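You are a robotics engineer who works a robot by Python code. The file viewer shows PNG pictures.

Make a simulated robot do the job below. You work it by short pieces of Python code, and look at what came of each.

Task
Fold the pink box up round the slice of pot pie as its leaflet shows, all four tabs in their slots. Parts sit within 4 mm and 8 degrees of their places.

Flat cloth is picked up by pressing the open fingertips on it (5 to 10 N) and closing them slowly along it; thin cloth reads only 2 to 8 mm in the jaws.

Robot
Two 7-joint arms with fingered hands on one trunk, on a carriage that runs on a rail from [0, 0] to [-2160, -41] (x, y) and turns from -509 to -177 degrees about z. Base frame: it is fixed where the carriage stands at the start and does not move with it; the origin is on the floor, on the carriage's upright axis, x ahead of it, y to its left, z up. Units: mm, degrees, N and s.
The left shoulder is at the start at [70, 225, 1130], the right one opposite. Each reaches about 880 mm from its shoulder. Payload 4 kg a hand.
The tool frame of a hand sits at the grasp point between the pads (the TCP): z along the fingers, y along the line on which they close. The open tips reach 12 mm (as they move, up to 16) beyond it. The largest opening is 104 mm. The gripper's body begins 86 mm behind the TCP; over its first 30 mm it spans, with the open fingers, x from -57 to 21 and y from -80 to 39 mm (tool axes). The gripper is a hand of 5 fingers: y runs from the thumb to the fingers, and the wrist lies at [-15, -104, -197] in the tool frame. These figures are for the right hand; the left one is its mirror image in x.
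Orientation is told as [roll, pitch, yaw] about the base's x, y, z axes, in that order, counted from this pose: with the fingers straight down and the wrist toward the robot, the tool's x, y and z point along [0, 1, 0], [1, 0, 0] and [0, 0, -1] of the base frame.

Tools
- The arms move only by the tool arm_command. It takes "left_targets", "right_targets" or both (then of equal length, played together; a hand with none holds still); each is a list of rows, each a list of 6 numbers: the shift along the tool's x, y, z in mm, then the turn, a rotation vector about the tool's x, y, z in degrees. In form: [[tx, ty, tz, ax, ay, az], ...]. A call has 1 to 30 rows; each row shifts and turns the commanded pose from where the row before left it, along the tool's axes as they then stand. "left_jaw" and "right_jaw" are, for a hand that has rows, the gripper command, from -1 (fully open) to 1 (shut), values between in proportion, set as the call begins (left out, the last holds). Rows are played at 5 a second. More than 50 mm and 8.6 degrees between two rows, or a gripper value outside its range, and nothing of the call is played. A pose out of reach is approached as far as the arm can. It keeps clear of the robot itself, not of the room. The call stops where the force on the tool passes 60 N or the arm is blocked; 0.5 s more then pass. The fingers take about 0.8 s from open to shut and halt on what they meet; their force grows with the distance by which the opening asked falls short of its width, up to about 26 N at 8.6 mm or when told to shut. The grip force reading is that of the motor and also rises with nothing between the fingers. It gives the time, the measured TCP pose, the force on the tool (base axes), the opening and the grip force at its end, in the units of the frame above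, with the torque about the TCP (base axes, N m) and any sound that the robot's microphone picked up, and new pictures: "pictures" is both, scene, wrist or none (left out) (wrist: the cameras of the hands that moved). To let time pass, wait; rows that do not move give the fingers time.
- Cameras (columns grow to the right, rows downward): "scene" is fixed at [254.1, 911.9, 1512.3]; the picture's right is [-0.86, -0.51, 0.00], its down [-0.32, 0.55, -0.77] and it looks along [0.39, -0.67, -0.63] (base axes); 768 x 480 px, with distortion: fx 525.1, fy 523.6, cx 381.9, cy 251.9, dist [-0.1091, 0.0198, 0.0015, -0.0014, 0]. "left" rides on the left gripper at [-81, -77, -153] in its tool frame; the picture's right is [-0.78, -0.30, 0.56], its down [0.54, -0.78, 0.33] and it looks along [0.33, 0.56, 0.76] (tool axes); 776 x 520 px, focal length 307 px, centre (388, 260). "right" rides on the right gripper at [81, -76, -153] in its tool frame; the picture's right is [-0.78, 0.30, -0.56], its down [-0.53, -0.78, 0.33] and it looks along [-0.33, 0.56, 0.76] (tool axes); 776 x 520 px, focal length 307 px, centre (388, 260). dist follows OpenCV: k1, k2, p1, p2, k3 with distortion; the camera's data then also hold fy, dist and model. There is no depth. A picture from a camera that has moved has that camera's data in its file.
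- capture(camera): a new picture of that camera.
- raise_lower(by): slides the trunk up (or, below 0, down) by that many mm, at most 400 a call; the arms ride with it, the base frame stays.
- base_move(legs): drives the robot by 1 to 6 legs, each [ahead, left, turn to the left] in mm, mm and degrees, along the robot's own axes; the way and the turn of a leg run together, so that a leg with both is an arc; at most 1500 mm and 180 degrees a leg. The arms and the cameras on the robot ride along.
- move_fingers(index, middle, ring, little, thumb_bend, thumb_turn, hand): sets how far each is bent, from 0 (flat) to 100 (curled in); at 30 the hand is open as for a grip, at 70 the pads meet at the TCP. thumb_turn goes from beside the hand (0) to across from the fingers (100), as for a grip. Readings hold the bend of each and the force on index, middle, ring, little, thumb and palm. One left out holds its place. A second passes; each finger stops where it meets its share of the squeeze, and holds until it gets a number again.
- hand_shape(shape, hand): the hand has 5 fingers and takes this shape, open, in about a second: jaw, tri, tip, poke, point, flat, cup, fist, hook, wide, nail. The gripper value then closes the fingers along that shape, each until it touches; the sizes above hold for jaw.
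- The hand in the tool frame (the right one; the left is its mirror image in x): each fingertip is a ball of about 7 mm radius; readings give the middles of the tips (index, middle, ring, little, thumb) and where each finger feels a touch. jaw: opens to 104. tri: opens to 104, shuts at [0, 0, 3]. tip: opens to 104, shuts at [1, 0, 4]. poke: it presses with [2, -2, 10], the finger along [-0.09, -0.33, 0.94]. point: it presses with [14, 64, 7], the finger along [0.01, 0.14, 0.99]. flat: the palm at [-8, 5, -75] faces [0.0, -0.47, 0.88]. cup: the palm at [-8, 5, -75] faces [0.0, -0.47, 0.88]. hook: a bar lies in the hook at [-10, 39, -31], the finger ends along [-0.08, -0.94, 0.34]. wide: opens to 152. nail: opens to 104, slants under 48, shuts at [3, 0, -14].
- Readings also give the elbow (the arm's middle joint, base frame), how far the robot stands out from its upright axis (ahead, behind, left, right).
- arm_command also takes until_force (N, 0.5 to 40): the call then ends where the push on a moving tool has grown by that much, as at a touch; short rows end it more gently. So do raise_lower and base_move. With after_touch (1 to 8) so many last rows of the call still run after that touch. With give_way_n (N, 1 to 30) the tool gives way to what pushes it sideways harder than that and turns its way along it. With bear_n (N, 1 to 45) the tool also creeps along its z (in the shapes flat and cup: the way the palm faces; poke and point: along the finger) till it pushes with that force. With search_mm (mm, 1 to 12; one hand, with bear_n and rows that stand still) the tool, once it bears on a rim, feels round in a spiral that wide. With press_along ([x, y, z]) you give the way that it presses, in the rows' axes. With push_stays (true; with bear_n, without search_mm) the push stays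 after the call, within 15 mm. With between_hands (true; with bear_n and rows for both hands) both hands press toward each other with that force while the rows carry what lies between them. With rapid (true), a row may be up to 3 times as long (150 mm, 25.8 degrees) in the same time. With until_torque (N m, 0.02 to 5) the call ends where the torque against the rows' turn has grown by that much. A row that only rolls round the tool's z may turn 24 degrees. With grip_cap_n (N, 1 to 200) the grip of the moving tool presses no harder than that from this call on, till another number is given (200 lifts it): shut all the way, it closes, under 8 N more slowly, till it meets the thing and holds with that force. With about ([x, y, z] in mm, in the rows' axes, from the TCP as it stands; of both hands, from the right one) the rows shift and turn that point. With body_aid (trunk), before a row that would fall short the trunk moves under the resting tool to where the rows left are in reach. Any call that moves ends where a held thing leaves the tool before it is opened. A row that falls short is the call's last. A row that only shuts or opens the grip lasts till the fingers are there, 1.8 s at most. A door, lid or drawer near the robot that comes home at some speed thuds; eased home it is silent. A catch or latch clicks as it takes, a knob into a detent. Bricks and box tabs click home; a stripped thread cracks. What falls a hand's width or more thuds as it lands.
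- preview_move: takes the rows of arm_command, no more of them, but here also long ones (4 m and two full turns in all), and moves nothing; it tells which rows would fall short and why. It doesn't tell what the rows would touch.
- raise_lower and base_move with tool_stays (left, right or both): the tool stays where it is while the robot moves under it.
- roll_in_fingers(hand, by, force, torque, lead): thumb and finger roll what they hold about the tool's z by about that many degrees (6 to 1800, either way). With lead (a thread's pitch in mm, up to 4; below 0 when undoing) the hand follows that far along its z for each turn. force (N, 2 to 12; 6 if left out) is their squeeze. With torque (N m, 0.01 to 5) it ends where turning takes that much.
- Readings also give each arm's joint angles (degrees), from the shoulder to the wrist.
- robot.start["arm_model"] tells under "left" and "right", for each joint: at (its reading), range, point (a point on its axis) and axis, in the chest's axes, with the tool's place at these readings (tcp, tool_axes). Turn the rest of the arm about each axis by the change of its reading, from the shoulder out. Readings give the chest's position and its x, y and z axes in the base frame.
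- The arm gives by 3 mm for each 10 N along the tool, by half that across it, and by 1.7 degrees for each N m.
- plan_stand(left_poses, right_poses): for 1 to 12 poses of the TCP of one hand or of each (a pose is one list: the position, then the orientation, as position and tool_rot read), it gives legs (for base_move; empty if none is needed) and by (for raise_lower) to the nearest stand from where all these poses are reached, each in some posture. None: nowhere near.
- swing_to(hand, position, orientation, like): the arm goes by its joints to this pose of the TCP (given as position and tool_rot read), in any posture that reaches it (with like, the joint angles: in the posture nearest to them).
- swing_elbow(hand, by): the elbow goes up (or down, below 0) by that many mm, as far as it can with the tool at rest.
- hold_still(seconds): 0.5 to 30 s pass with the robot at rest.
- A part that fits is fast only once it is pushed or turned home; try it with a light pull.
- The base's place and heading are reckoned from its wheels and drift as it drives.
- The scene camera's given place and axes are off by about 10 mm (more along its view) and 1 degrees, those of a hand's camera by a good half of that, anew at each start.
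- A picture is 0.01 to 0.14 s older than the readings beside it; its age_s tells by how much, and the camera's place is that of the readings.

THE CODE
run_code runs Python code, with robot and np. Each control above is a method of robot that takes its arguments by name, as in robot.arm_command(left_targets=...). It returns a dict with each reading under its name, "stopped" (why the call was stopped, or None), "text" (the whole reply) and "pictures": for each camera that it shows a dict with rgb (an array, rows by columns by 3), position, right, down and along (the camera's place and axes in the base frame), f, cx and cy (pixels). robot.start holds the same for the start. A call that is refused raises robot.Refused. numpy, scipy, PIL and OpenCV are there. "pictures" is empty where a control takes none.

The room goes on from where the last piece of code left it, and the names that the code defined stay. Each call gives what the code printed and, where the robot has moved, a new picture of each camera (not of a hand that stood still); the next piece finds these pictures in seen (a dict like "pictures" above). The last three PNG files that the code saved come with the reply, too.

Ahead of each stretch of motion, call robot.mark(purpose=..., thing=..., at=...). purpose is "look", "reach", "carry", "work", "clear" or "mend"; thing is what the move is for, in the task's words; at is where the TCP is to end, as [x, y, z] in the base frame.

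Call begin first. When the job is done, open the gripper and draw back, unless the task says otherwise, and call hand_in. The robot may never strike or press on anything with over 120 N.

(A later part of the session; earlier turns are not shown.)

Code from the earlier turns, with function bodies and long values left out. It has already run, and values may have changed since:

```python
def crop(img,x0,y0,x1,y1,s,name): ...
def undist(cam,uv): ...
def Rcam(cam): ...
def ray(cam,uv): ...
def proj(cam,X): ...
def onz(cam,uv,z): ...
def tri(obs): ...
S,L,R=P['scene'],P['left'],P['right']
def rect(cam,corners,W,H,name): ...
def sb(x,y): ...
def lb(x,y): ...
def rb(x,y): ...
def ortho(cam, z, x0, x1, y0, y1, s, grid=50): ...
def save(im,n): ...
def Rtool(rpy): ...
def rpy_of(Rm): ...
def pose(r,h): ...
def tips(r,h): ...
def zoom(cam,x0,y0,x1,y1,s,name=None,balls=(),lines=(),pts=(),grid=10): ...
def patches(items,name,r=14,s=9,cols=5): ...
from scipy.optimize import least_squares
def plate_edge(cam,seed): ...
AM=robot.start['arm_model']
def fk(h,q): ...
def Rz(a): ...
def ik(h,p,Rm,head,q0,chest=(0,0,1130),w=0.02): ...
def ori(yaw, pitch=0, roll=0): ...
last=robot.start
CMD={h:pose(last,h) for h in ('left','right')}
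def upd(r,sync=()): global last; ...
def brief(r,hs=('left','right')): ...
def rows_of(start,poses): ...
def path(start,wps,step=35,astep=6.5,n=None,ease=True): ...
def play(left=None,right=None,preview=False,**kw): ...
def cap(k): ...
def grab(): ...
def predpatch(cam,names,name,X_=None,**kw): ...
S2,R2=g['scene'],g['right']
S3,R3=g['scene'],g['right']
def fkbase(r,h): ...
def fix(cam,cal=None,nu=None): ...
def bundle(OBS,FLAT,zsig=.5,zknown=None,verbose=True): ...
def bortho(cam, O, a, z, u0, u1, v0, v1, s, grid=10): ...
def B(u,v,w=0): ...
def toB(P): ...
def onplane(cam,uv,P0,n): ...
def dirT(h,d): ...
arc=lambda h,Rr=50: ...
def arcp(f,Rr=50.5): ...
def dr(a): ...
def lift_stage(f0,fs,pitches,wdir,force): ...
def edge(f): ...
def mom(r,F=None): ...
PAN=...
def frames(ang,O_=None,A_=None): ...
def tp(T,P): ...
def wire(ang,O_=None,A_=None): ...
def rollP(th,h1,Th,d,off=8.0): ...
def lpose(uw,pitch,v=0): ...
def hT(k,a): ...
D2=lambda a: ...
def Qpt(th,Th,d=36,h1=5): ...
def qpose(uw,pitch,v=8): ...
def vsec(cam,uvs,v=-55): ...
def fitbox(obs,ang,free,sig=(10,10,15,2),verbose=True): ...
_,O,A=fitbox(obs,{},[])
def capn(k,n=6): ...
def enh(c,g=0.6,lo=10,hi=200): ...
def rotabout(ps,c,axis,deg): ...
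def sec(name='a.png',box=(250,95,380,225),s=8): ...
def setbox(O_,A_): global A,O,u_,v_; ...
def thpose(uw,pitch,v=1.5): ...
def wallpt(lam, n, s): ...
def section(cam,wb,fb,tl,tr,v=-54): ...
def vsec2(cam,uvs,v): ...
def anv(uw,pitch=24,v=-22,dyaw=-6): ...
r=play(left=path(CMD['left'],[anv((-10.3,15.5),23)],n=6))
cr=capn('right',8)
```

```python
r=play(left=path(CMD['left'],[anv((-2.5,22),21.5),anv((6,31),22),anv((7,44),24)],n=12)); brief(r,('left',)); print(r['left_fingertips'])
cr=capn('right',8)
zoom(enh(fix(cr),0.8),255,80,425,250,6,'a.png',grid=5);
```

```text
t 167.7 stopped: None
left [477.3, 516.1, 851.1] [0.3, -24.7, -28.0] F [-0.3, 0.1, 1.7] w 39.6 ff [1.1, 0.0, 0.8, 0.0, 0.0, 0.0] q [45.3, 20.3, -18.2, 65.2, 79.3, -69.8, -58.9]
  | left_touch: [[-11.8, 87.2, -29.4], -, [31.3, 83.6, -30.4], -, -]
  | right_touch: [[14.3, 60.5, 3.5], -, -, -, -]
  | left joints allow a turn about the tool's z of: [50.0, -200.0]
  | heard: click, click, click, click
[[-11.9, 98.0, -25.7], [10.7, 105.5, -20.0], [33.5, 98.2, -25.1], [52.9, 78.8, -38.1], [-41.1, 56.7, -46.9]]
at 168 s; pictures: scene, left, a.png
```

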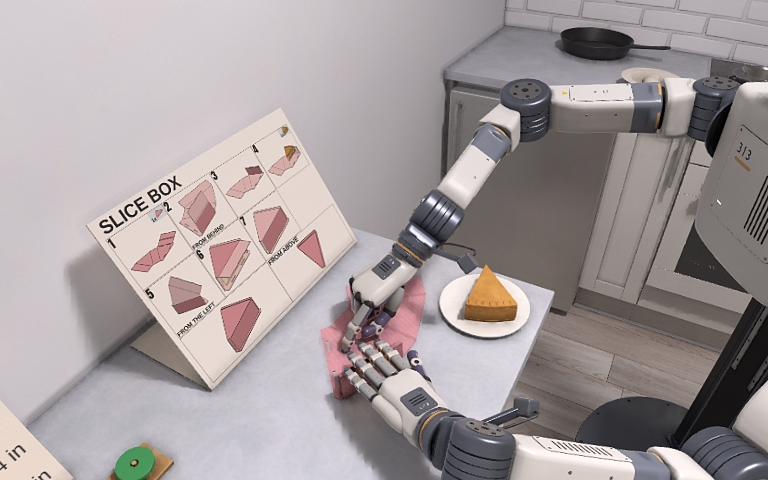

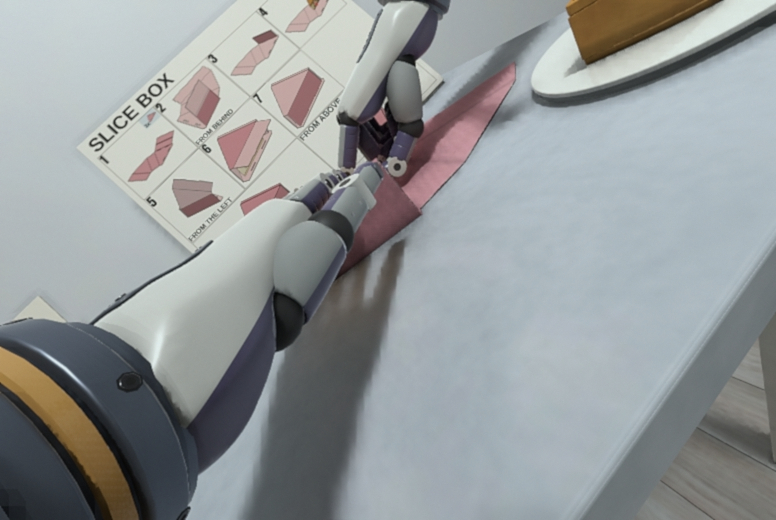

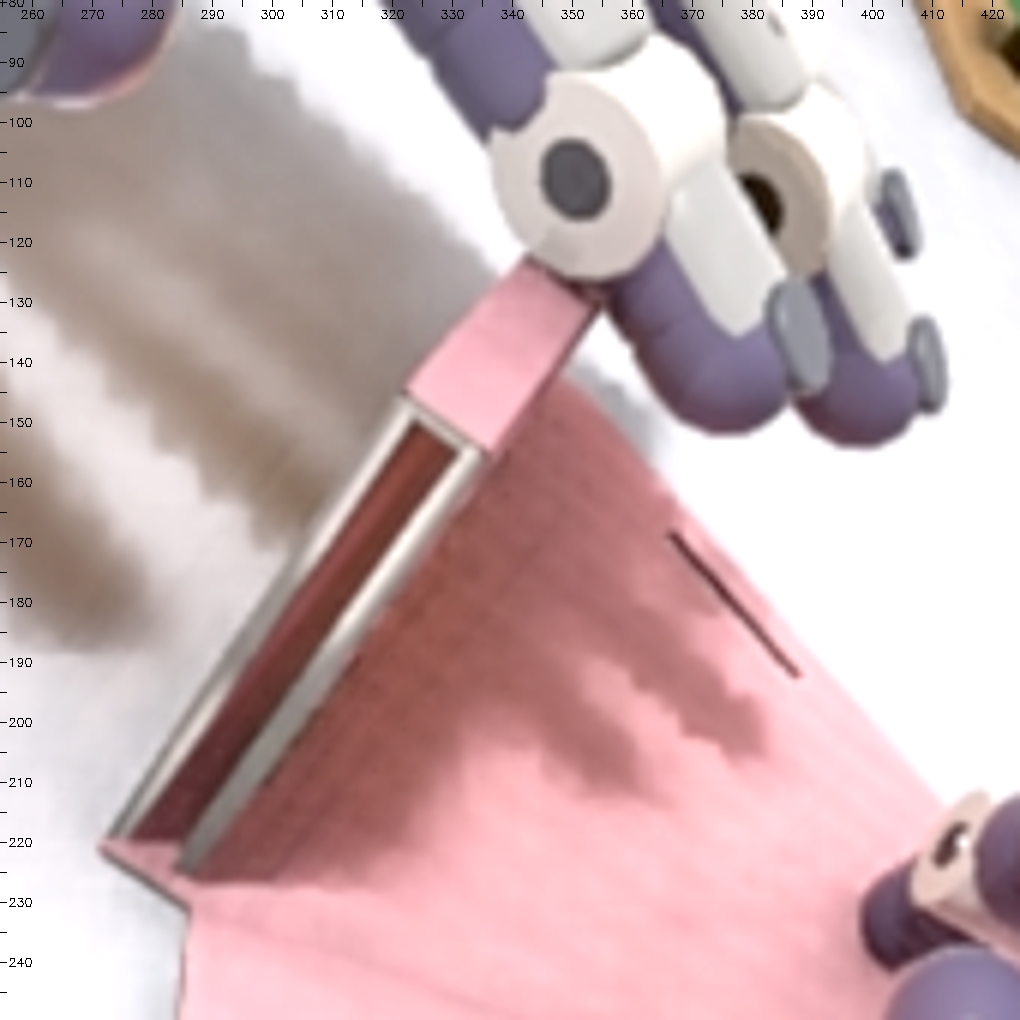

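```python
zoom(enh(fix(cr),0.65),264,190,314,240,20,'a.png',grid=5);
zoom(fix(cr),305,132,355,172,20,'b.png',grid=5);
section(cr,(274.5,219.3),(285.3,225),(322,144.3),(336.7,155),v=-52)
```

```text
lam 0.6 tilt 1.9 phi -0.1 f 5.72 h 0.70 H1 87.5 H2 91.8 Lw 49.8 Lf 49.3 strip 6.9
at 168 s; pictures: a.png, b.png
```

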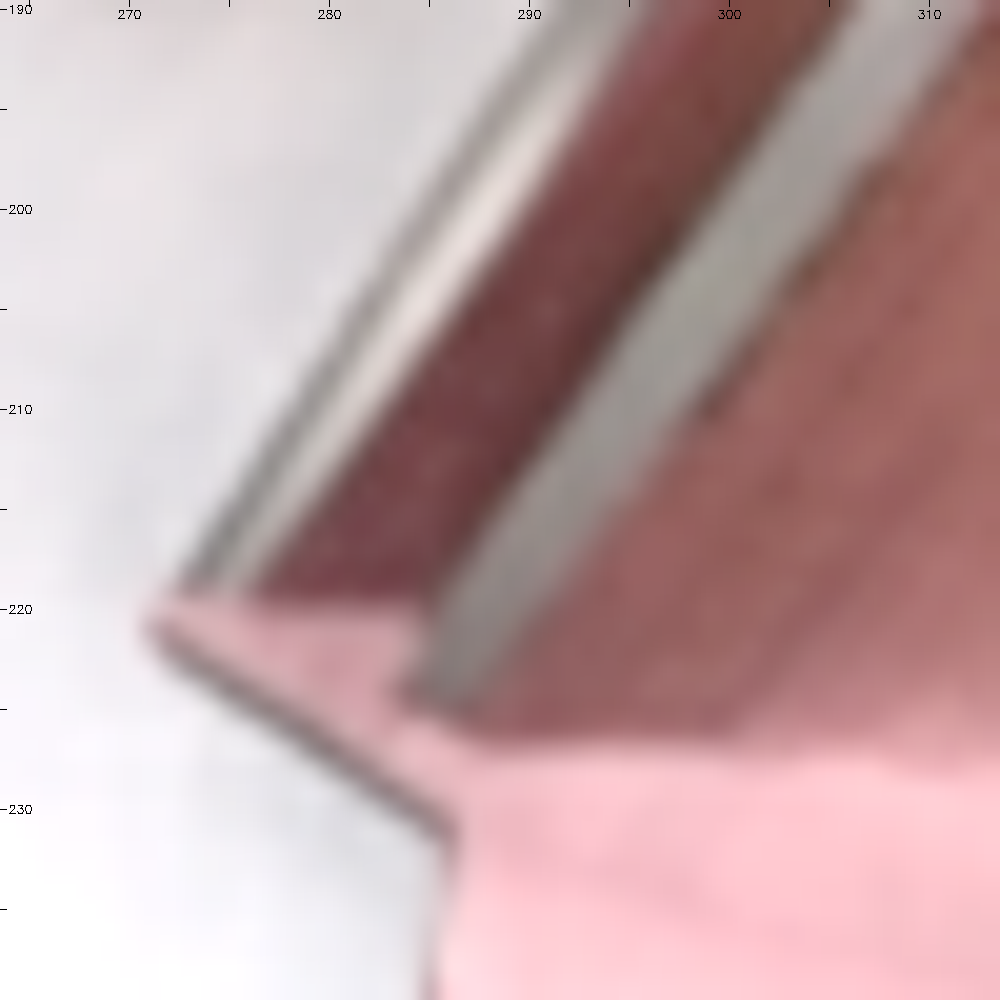

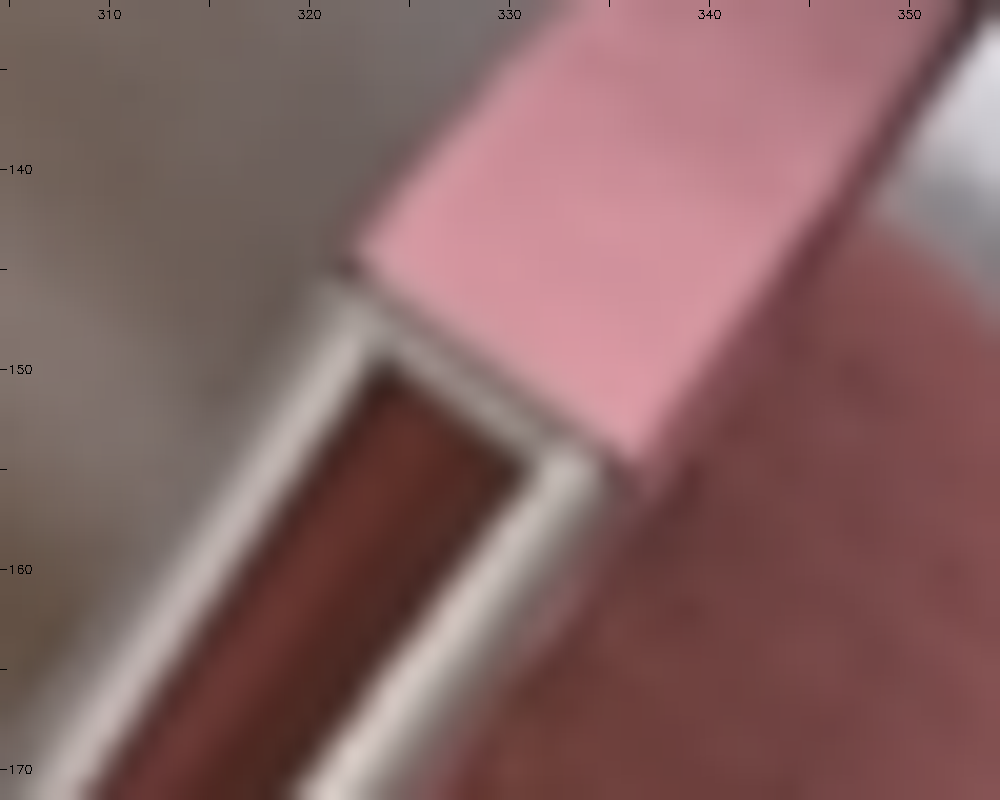

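```python
g=anv((-25,72),24)
robot.mark(purpose='clear',thing='back wall of the pink box',at=g[0].round().tolist())
r=play(left=path(CMD['left'],[anv((6,60),24),g],n=5)); brief(r,('left',))
cr=capn('right',8); cs=capn('scene',4); cl=capn('left',4)
zoom(enh(fix(cr),0.8),255,70,425,250,5.6,'a.png',grid=5);
zoom(fix(cs),300,210,600,420,4,'b.png',grid=10);
```

```text
t 169.3 stopped: None
left [445.9, 527.4, 874.5] [0.3, -24.4, -28.2] F [0.5, 0.1, 0.3] w 38.9 ff [0.1, 0.1, 0.0, 0.2, 0.1, 0.1] q [44.0, 24.3, -16.4, 71.4, 80.7, -73.3, -55.3]
  | right_touch: [[13.8, 62.6, 4.7], -, -, -, -]
  | left joints allow a turn about the tool's z of: [70.0, -150.0]
at 169 s; pictures: scene, right, left, a.png, b.png
```

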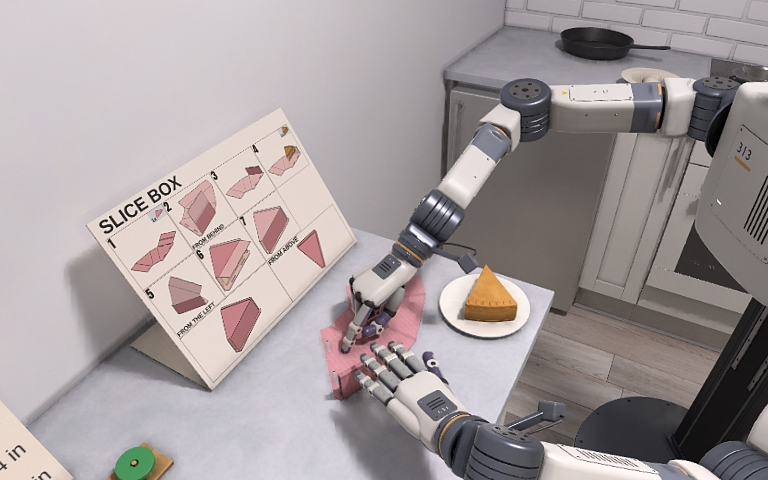

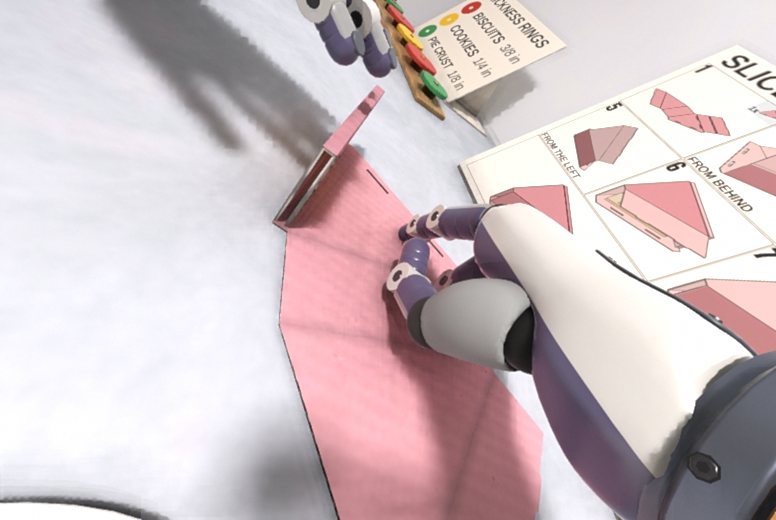

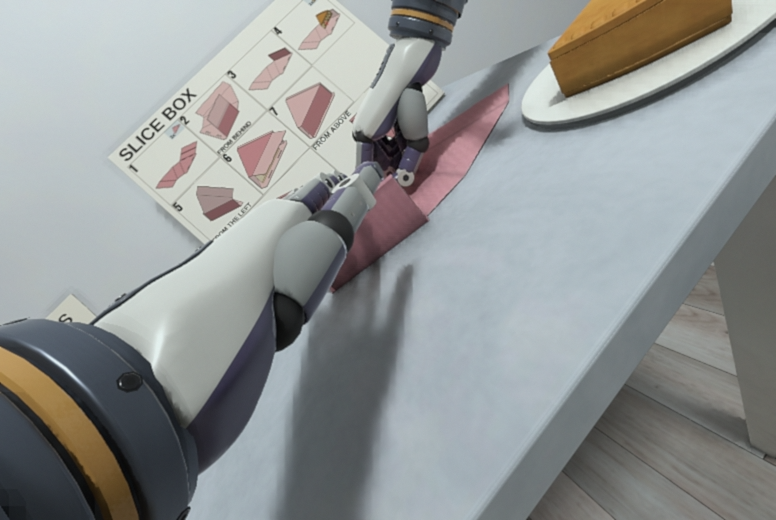

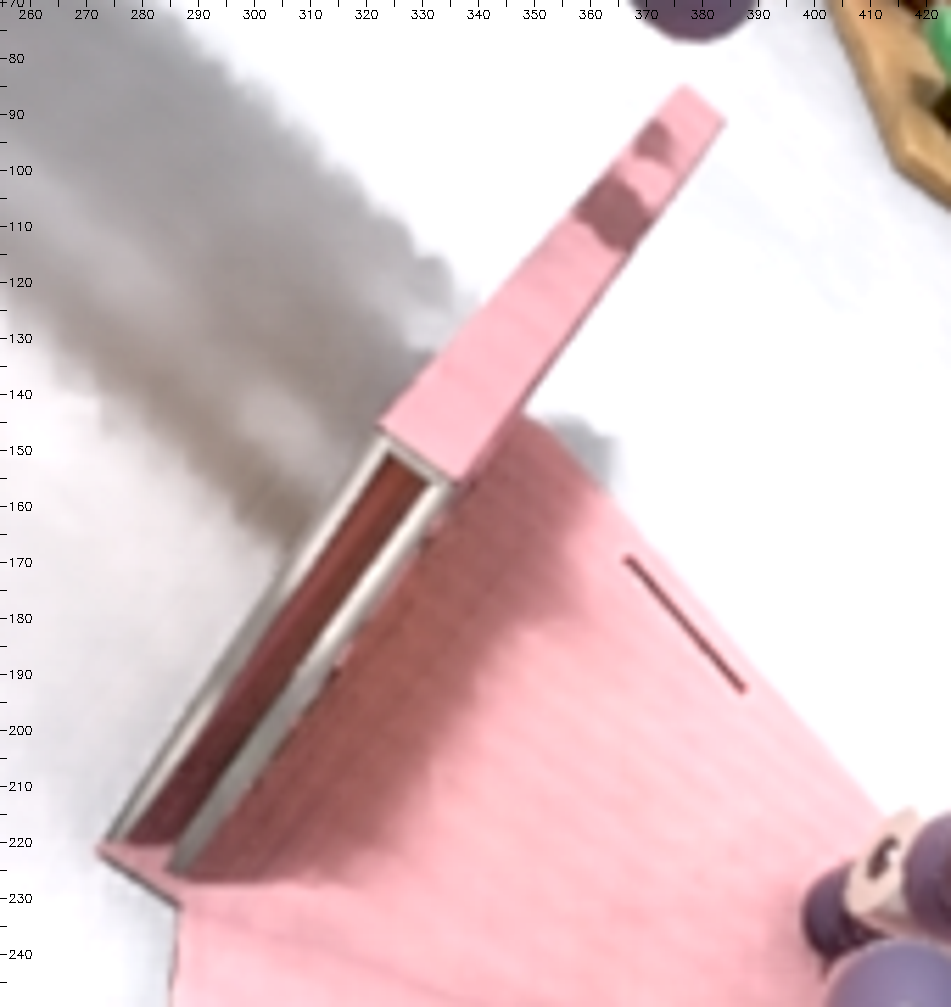

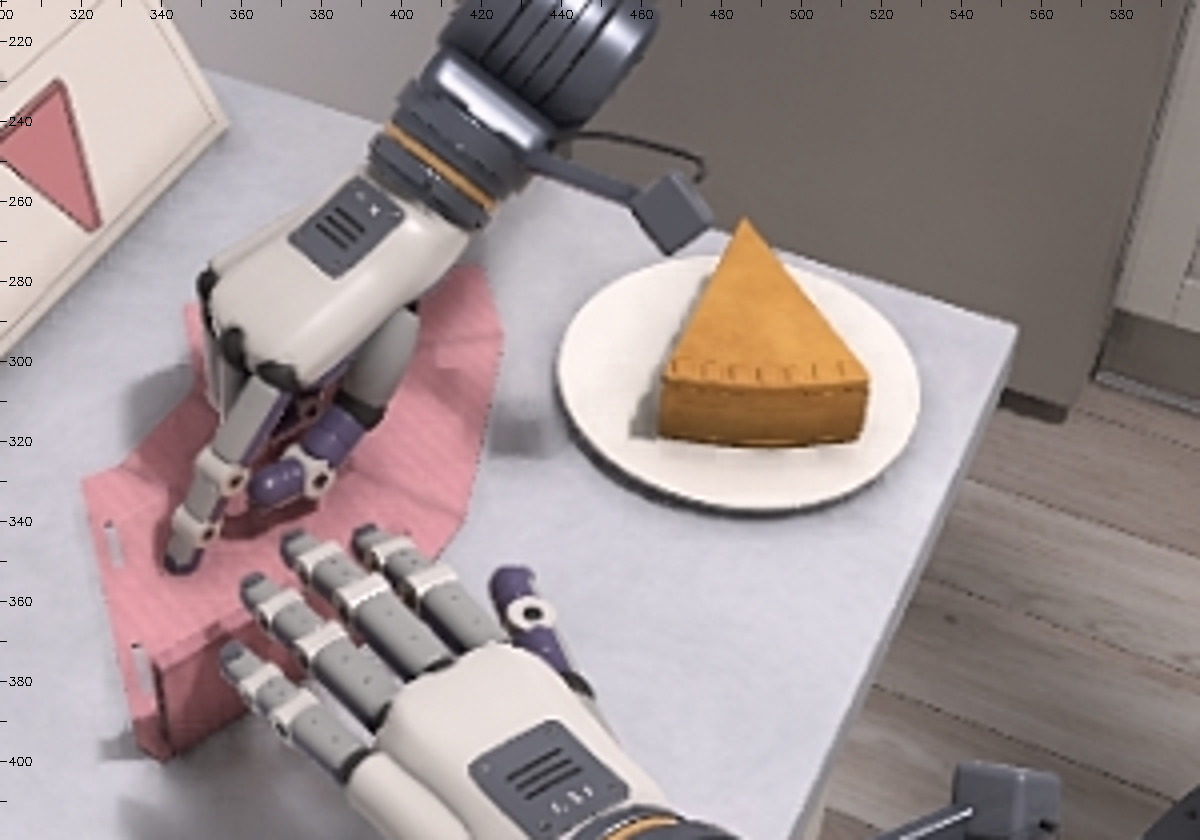

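```python
section(cr,(274.5,219.7),(285.3,225.3),(321.7,145),(336.5,155.7),v=-52)
obs=[(cr,(271.3,221.3),'floor',(-0.9,-56)),(cr,(286.7,231.3),'floor',(8.0,-56)),(cr,(279.5,324),'wallL',(26.5,-102.1)),(cr,(543,434),'wallR',(207,-80.5)),
     (cr,(387.5,193),'floor',(52.5,40.3)),
     (cs,(320.3,330.3),'floor',(141,12.5)),(cs,(420.7,276.7),'wallR',(147.3,-205.5)),(cs,(425.5,293),'lid',(103,-184)),(cs,(346.3,286),'wallR',(207,-80.5))]
a,O_,A_=fitbox(obs,{},[],sig=(10,10,15,0.3)); setbox(O_,A_)
print('edge',onz(fix(cs),[(351.5,227),(398,240),(436,253),(500,273.5),(554,291)],859).round(1))
print('front',onz(fix(cs),[(554,291),(530,340),(498,418)],859).round(1))
print('dishwasher foot',onz(fix(cs),[(565,316),(600,322),(573,305)],0).round(0))
print('leaflet',onz(fix(cs),[(357,241),(300,298),(212,390)],859).round(0))
P=onz(fix(cs),[(439,303),(445,289),(460,278),(490,273.7),(515,283),(529.5,307),(520,328),(490,337.5),(460,330),(445,317)],870)[:,:2]
so=least_squares(lambda x:np.linalg.norm(P-x[:2],axis=1)-x[2],[449,265,76]); print(so.x.round(1),so.fun.round(1))
print(AM['right']['range'],AM['left']['range'])
for k in PAN: print(k,tp(frames({})[k],PAN[k])[:,:2].round(0).tolist())
```

```text
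lam 0.6 tilt 2.1 phi -0.0 f 5.71 h 0.76 H1 87.3 H2 92.1 Lw 49.6 Lf 49.1 strip 7.0
{} [535.1 494.7 860.3] -23.87 res [[-1.0, -0.8], [-0.4, -0.2], [0.0, 0.0], [1.6, 0.8], [0.5, -0.5], [-1.0, -0.9], [-2.1, -1.5], [-0.8, -0.1], [-1.4, -0.3]]
edge [[782.9 175.7 859. ]
 [674.2 169.1 859. ]
 [587.8 170.7 859. ]
 [455.5 169.2 859. ]
 [352.2 168.3 859. ]]
front [[352.2 168.3 859. ]
 [353.1 302.1 859. ]
 [345.3 465.9 859. ]]
dishwasher foot [[ 402. -686.    0.]
 [ 270. -719.    0.]
 [ 390. -763.    0.]]
leaflet [[746. 211. 859.]
 [746. 402. 859.]
 [740. 632. 859.]]
[446.9 268.   78. ] [ 1.3 -1.7 -1.8  1.9  1.6 -2.1 -0.6  0.8  0.6 -0. ]
[[-66.0, 170.0], [-23.0, 147.0], [-147.0, 147.0], [2.0, 144.0], [-164.0, 164.0], [-115.0, 115.0], [-172.0, 172.0]] [[-66.0, 170.0], [-23.0, 147.0], [-147.0, 147.0], [2.0, 144.0], [-164.0, 164.0], [-115.0, 115.0], [-172.0, 172.0]]
back [[513.0, 444.0], [468.0, 464.0], [512.0, 565.0], [557.0, 545.0]]
strip [[468.0, 464.0], [463.0, 466.0], [508.0, 567.0], [512.0, 565.0]]
flap [[463.0, 466.0], [418.0, 486.0], [426.0, 503.0], [425.0, 505.0], [432.0, 522.0], [435.0, 523.0], [447.0, 550.0], [446.0, 553.0], [453.0, 569.0], [456.0, 570.0], [463.0, 587.0], [508.0, 567.0]]
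wallL [[520.0, 440.0], [518.0, 391.0], [656.0, 385.0], [659.0, 434.0]]
lid [[518.0, 391.0], [555.0, 285.0], [660.0, 374.0], [656.0, 385.0]]
wallR [[555.0, 285.0], [587.0, 247.0], [692.0, 337.0], [660.0, 374.0]]
at 169 s; pictures: none, as the robot has not moved
```

```python
r=upd(robot.hold_still(seconds=0.5)) if 'right_position' not in last else last
pR,RR=pose(last,'right'); print(pR,CMD['right'][0])
CMD['right']=(np.r_[pR[:2],pR[2]],RR)
d=np.array([18,-106,0.])
ps=path(CMD['right'],[(pR+d,RR)],step=12); print(len(ps))
play(right=ps,preview=True)
q=np.array(last['right_joint angles'])
for nm,(p,Rm) in {'drag':(pR+d,RR),'pick':(np.array([447,266.7,895.6]),ori(28.2)),'place':(B(55,0,28)+d,ori(A+90)),
                  'under':(np.array([590,50,800.]),ori(70,30)),'up':(np.array([575,270,930.]),ori(70,30)),'lid':(np.array([570,290,860.]),ori(70,25))}.items():
    q,e,el=ik('right',p,Rm,35.6,q); print(nm,q.round(0),round(e,2),el.round(0))
```

```text
[592.2 406.5 851.9] [593.1 407.1 850.5]
11
every row is in reach
right fingertips at the last pose, as now bent (base frame): [[621.0, 363.0, 861.0], [611.0, 279.0, 902.0], [624.0, 269.0, 906.0], [635.0, 263.0, 910.0], [603.0, 330.0, 881.0]]
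drag [  84.   41. -101.   90. -126.   28. -140.] 0.0 [ 527. -153. 1099.]
pick [  93.   27. -100.  115. -128.   86.  -80.] 0.02 [ 521.  -70. 1142.]
place [  85.   23.  -89.   70. -107.   52. -159.] 0.03 [ 514.  -50. 1101.]
under [  39.   81.  -73.  110. -122.   -6. -169.] 0.13 [ 422. -384. 1079.]
up [  57.   50.  -63.  109. -139.   35. -147.] 0.02 [ 496. -230. 1014.]
lid [  54.   44.  -66.  102. -142.   35. -148.] 0.0 [ 492. -201.  988.]
at 169 s; pictures: scene
```

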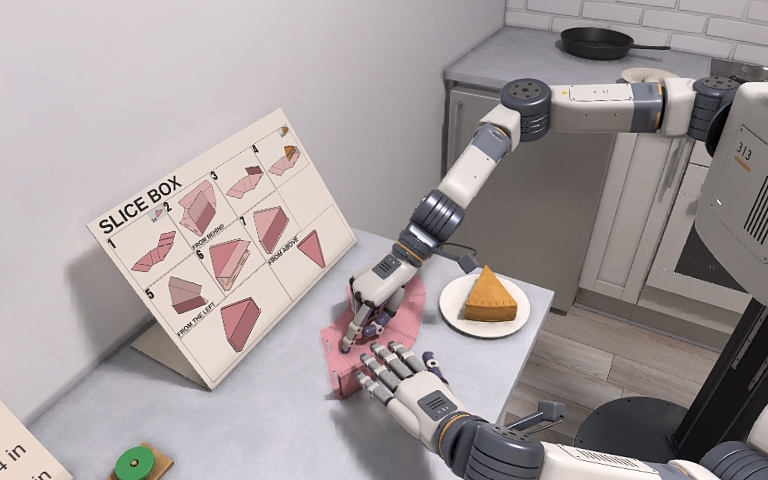

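```python
robot.mark(purpose='carry',thing='pink box blank',at=(pR+d).round().tolist())
r=play(right=ps,bear_n=6,press_along=dirT('right',(0,0,-1)),push_stays=True); brief(r,('right',))
cr=capn('right',6); cs=capn('scene',4)
zoom(fix(cs),320,210,560,390,5,'b.png',grid=10,lines=wire({'back':90,'strip':90,'flap':90},O+d,A));
```

```text
t 172.1 stopped: None
right [609.1, 302.3, 850.9] [-0.1, -14.8, 68.0] F [0.2, 1.7, 4.5] w 0.0 ff [5.7, 0.0, 0.0, 0.0, 0.0, 0.0] q [84.3, 40.0, -101.3, 89.5, -125.6, 28.3, -140.5]
  | right_touch: [[12.2, 62.3, 3.1], -, -, -, -]
  | right joints allow a turn about the tool's z of: [180.0, -10.0]
at 172 s; pictures: scene, right, b.png
```

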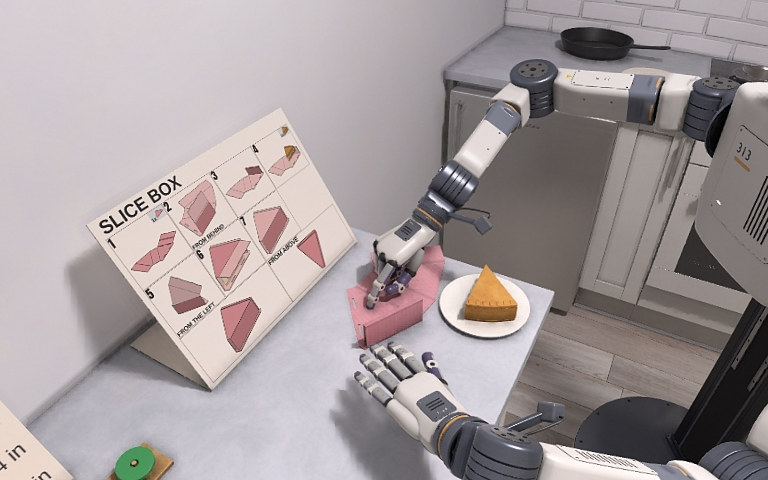

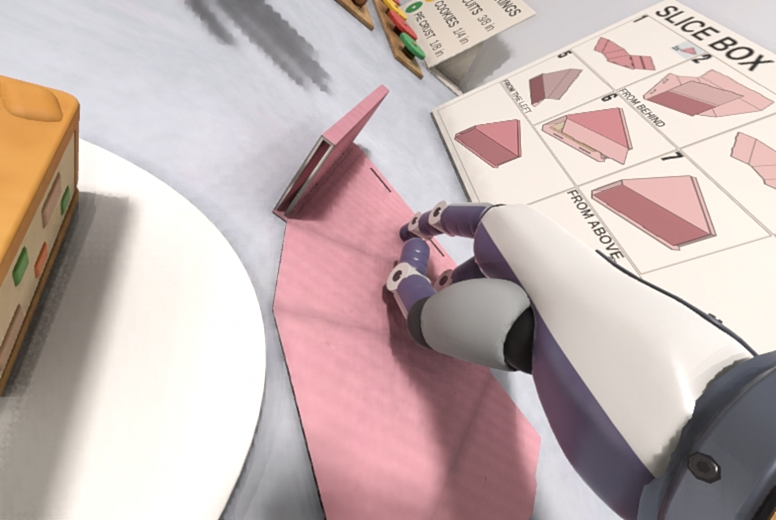

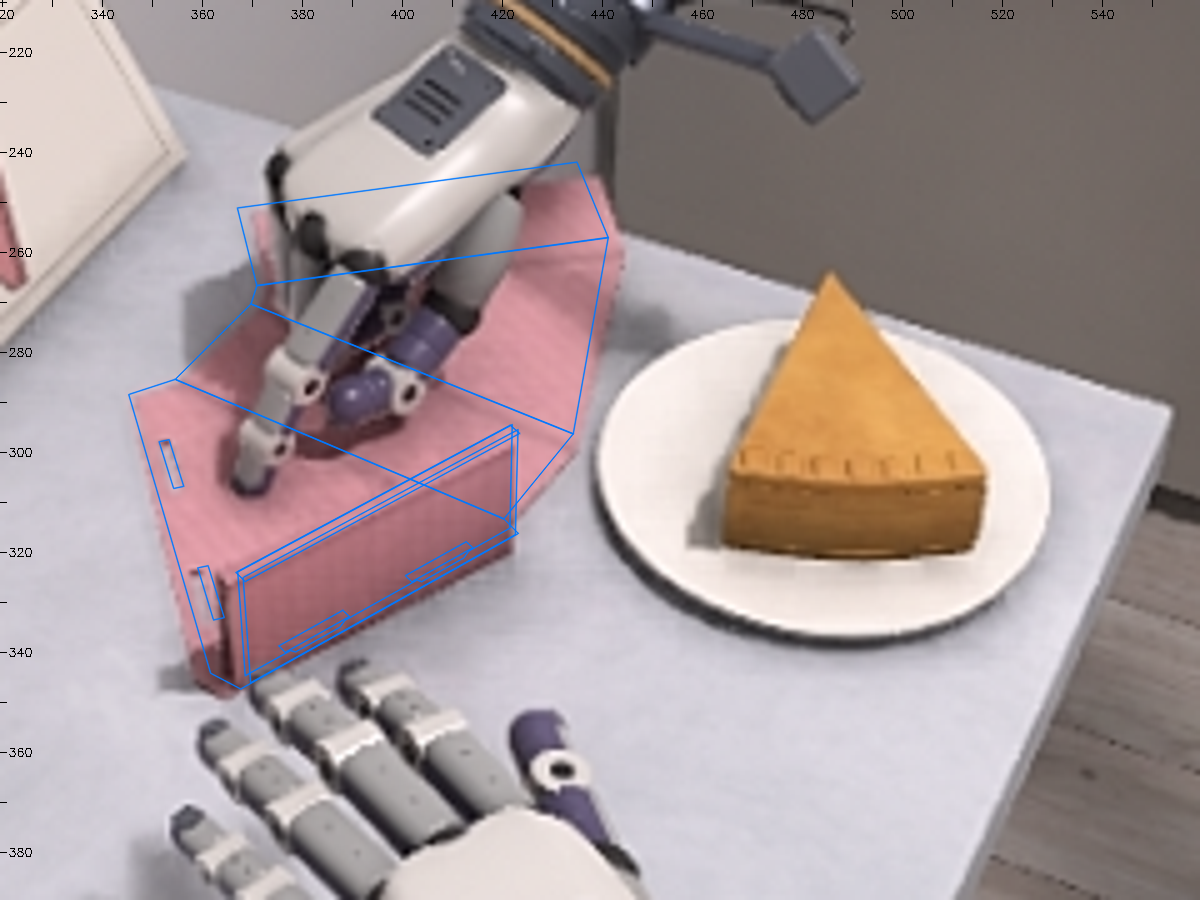

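```python
setbox(O+d,A)
zoom(fix(cr),240,70,460,340,4,'a.png',grid=10)
zoom(fix(cs),335,235,455,355,9,'b.png',grid=5);
```

```text
at 172 s; pictures: a.png, b.png
```

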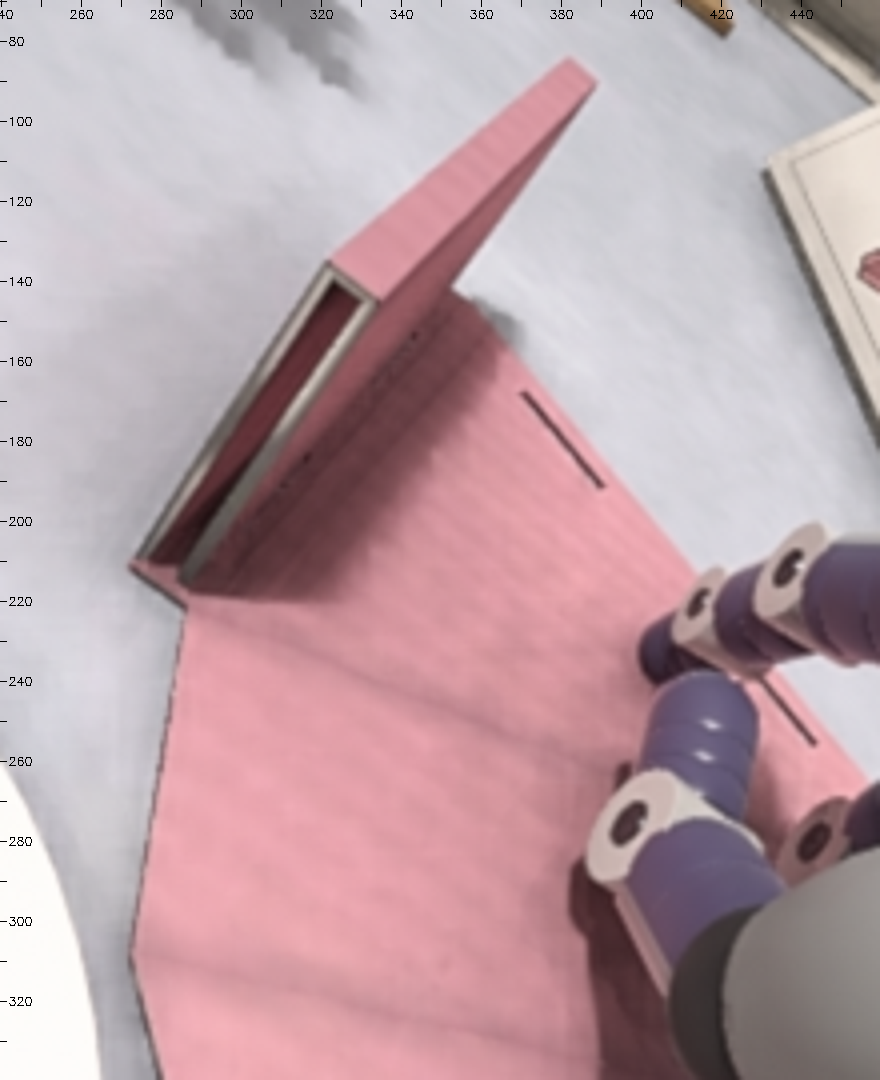

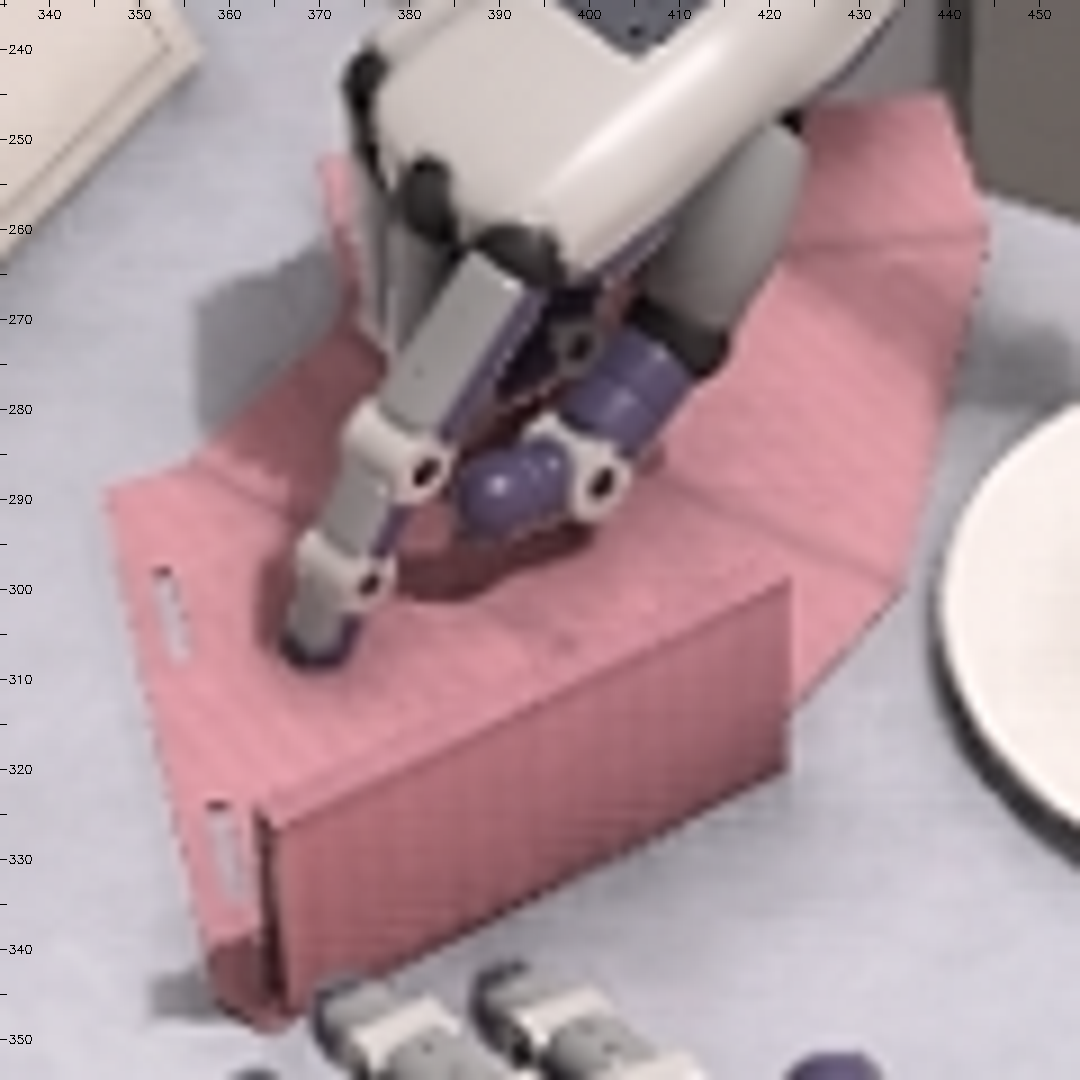

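```python
obs=[(cr,(271.5,211),'floor',(-0.9,-56)),(cr,(286.3,221.3),'floor',(8.0,-56)),(cr,(272.7,309),'wallL',(26.5,-102.1)),(cr,(540.5,437),'wallR',(207,-80.5)),
     (cr,(390.3,191.7),'floor',(52.5,40.3)),(cr,(443.3,256),'floor',(112.5,17.1)),
     (cs,(346,289),'floor',(141,12.5)),(cs,(439.3,245),'wallR',(147.3,-205.5)),(cs,(444.3,260.5),'lid',(103,-184)),(cs,(369.7,252),'wallR',(207,-80.5)),(cs,(435,300),'wallL',(26.5,-102.1))]
a,O_,A_=fitbox(obs,{},[],sig=(10,10,15,0.3)); setbox(O_,A_)
for k in ('wallL','lid','wallR'): print(k,tp(frames({})[k],PAN[k])[:,:2].round(0).tolist())
E=np.vstack([np.linspace(B(8.5,-56,0),B(26.5,-102.1,0),20),np.linspace(B(26.5,-102.1,0),B(103,-184,0),30)])
rim=onz(fix(cr),[(240,262),(258,310),(265,360),(258,420),(240,470),(222,518),(200,210),(150,165),(100,145)],870)[:,:2]
so=least_squares(lambda x:np.linalg.norm(rim-x[:2],axis=1)-x[2],[449,265,76]); print('plate',so.x.round(1),so.fun.round(1))
print('clear',(np.linalg.norm(E[:,:2]-so.x[:2],axis=1)-so.x[2]).min(),(np.linalg.norm(E[:,:2]-[448,266.5],axis=1)-77).min())
```

```text
{} [554.  396.1 860.3] -26.41 res [[-1.1, -0.9], [-0.6, -0.1], [0.3, 0.3], [1.5, 2.9], [0.7, -0.6], [0.6, -1.5], [-0.6, 0.2], [-1.0, -0.1], [-0.7, -0.2], [-0.2, 0.3], [-1.0, -0.1]]
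wallL [[537.0, 342.0], [532.0, 293.0], [670.0, 281.0], [675.0, 330.0]]
lid [[532.0, 293.0], [564.0, 186.0], [673.0, 270.0], [670.0, 281.0]]
wallR [[564.0, 186.0], [595.0, 147.0], [704.0, 232.0], [673.0, 270.0]]
plate [447.9 264.4  79.1] [-0.3 -0.4  0.2  0.3 -0.4  0.3 -0.3  2.  -1.4]
clear 9.924474923541268 11.333445560477074
at 172 s; pictures: none, as the robot has not moved
```

```python
for n in ('S','L','R','R2','R3'):
    x=globals()[n]; print(n,type(x), x['rgb'].shape if isinstance(x,dict) else getattr(x,'shape',None), x['position'] if isinstance(x,dict) else '')
cl=capn('left',10); cs=capn('scene',12)
zoom(fix(cl),280,0,360,70,12,'a.png',grid=5)
zoom(fix(cs),255,120,315,190,14,'b.png',grid=5);
```

```text
S <class 'dict'> (480, 768, 3) [ 254.1  911.9 1512.3]
L <class 'dict'> (520, 776, 3) [ 292.5  423.9 1318.5]
R <class 'dict'> (520, 776, 3) [ 462.   157.8 1336.2]
R2 <class 'dict'> (520, 776, 3) [ 418.5  539.6 1106.1]
R3 <class 'dict'> (520, 776, 3) [ 423.6  541.5 1041.9]
at 172 s; pictures: a.png, b.png
```

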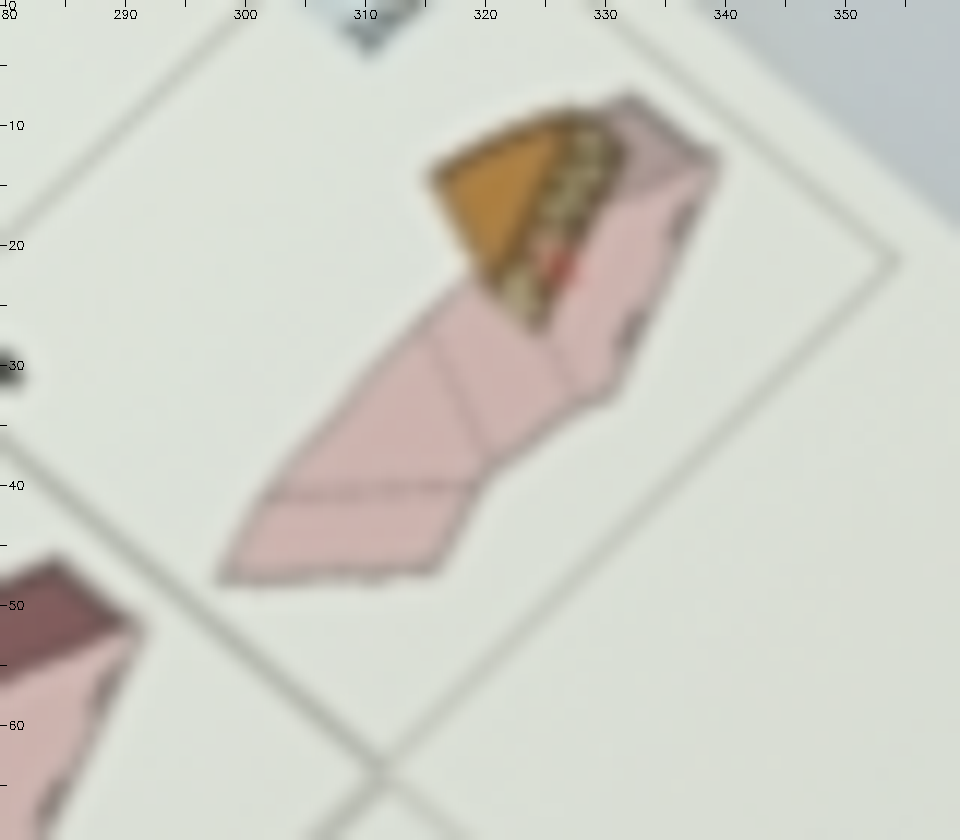

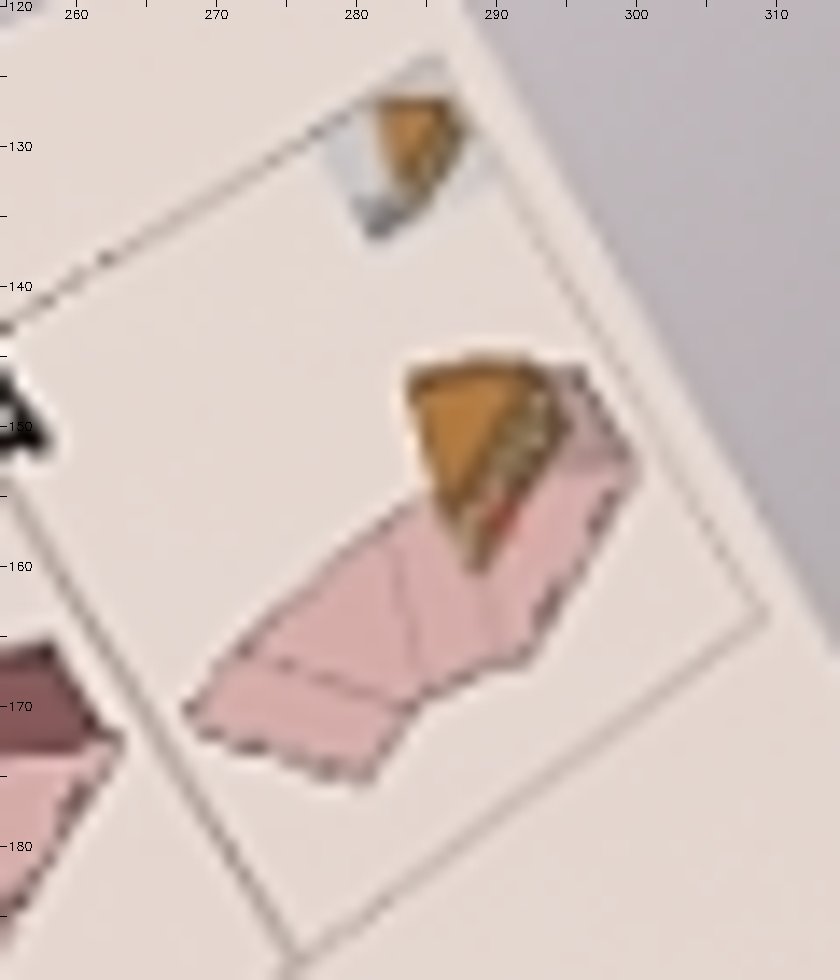

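```python
cr=capn('right',10)
zoom(fix(cr),535,95,645,175,10,'a.png',grid=5)
im=np.vstack([np.hstack([R['rgb'],R2['rgb']]),np.hstack([R3['rgb'],L['rgb']])]); save(im,'b.png')
```

```text
at 172 s; pictures: a.png, b.png
```

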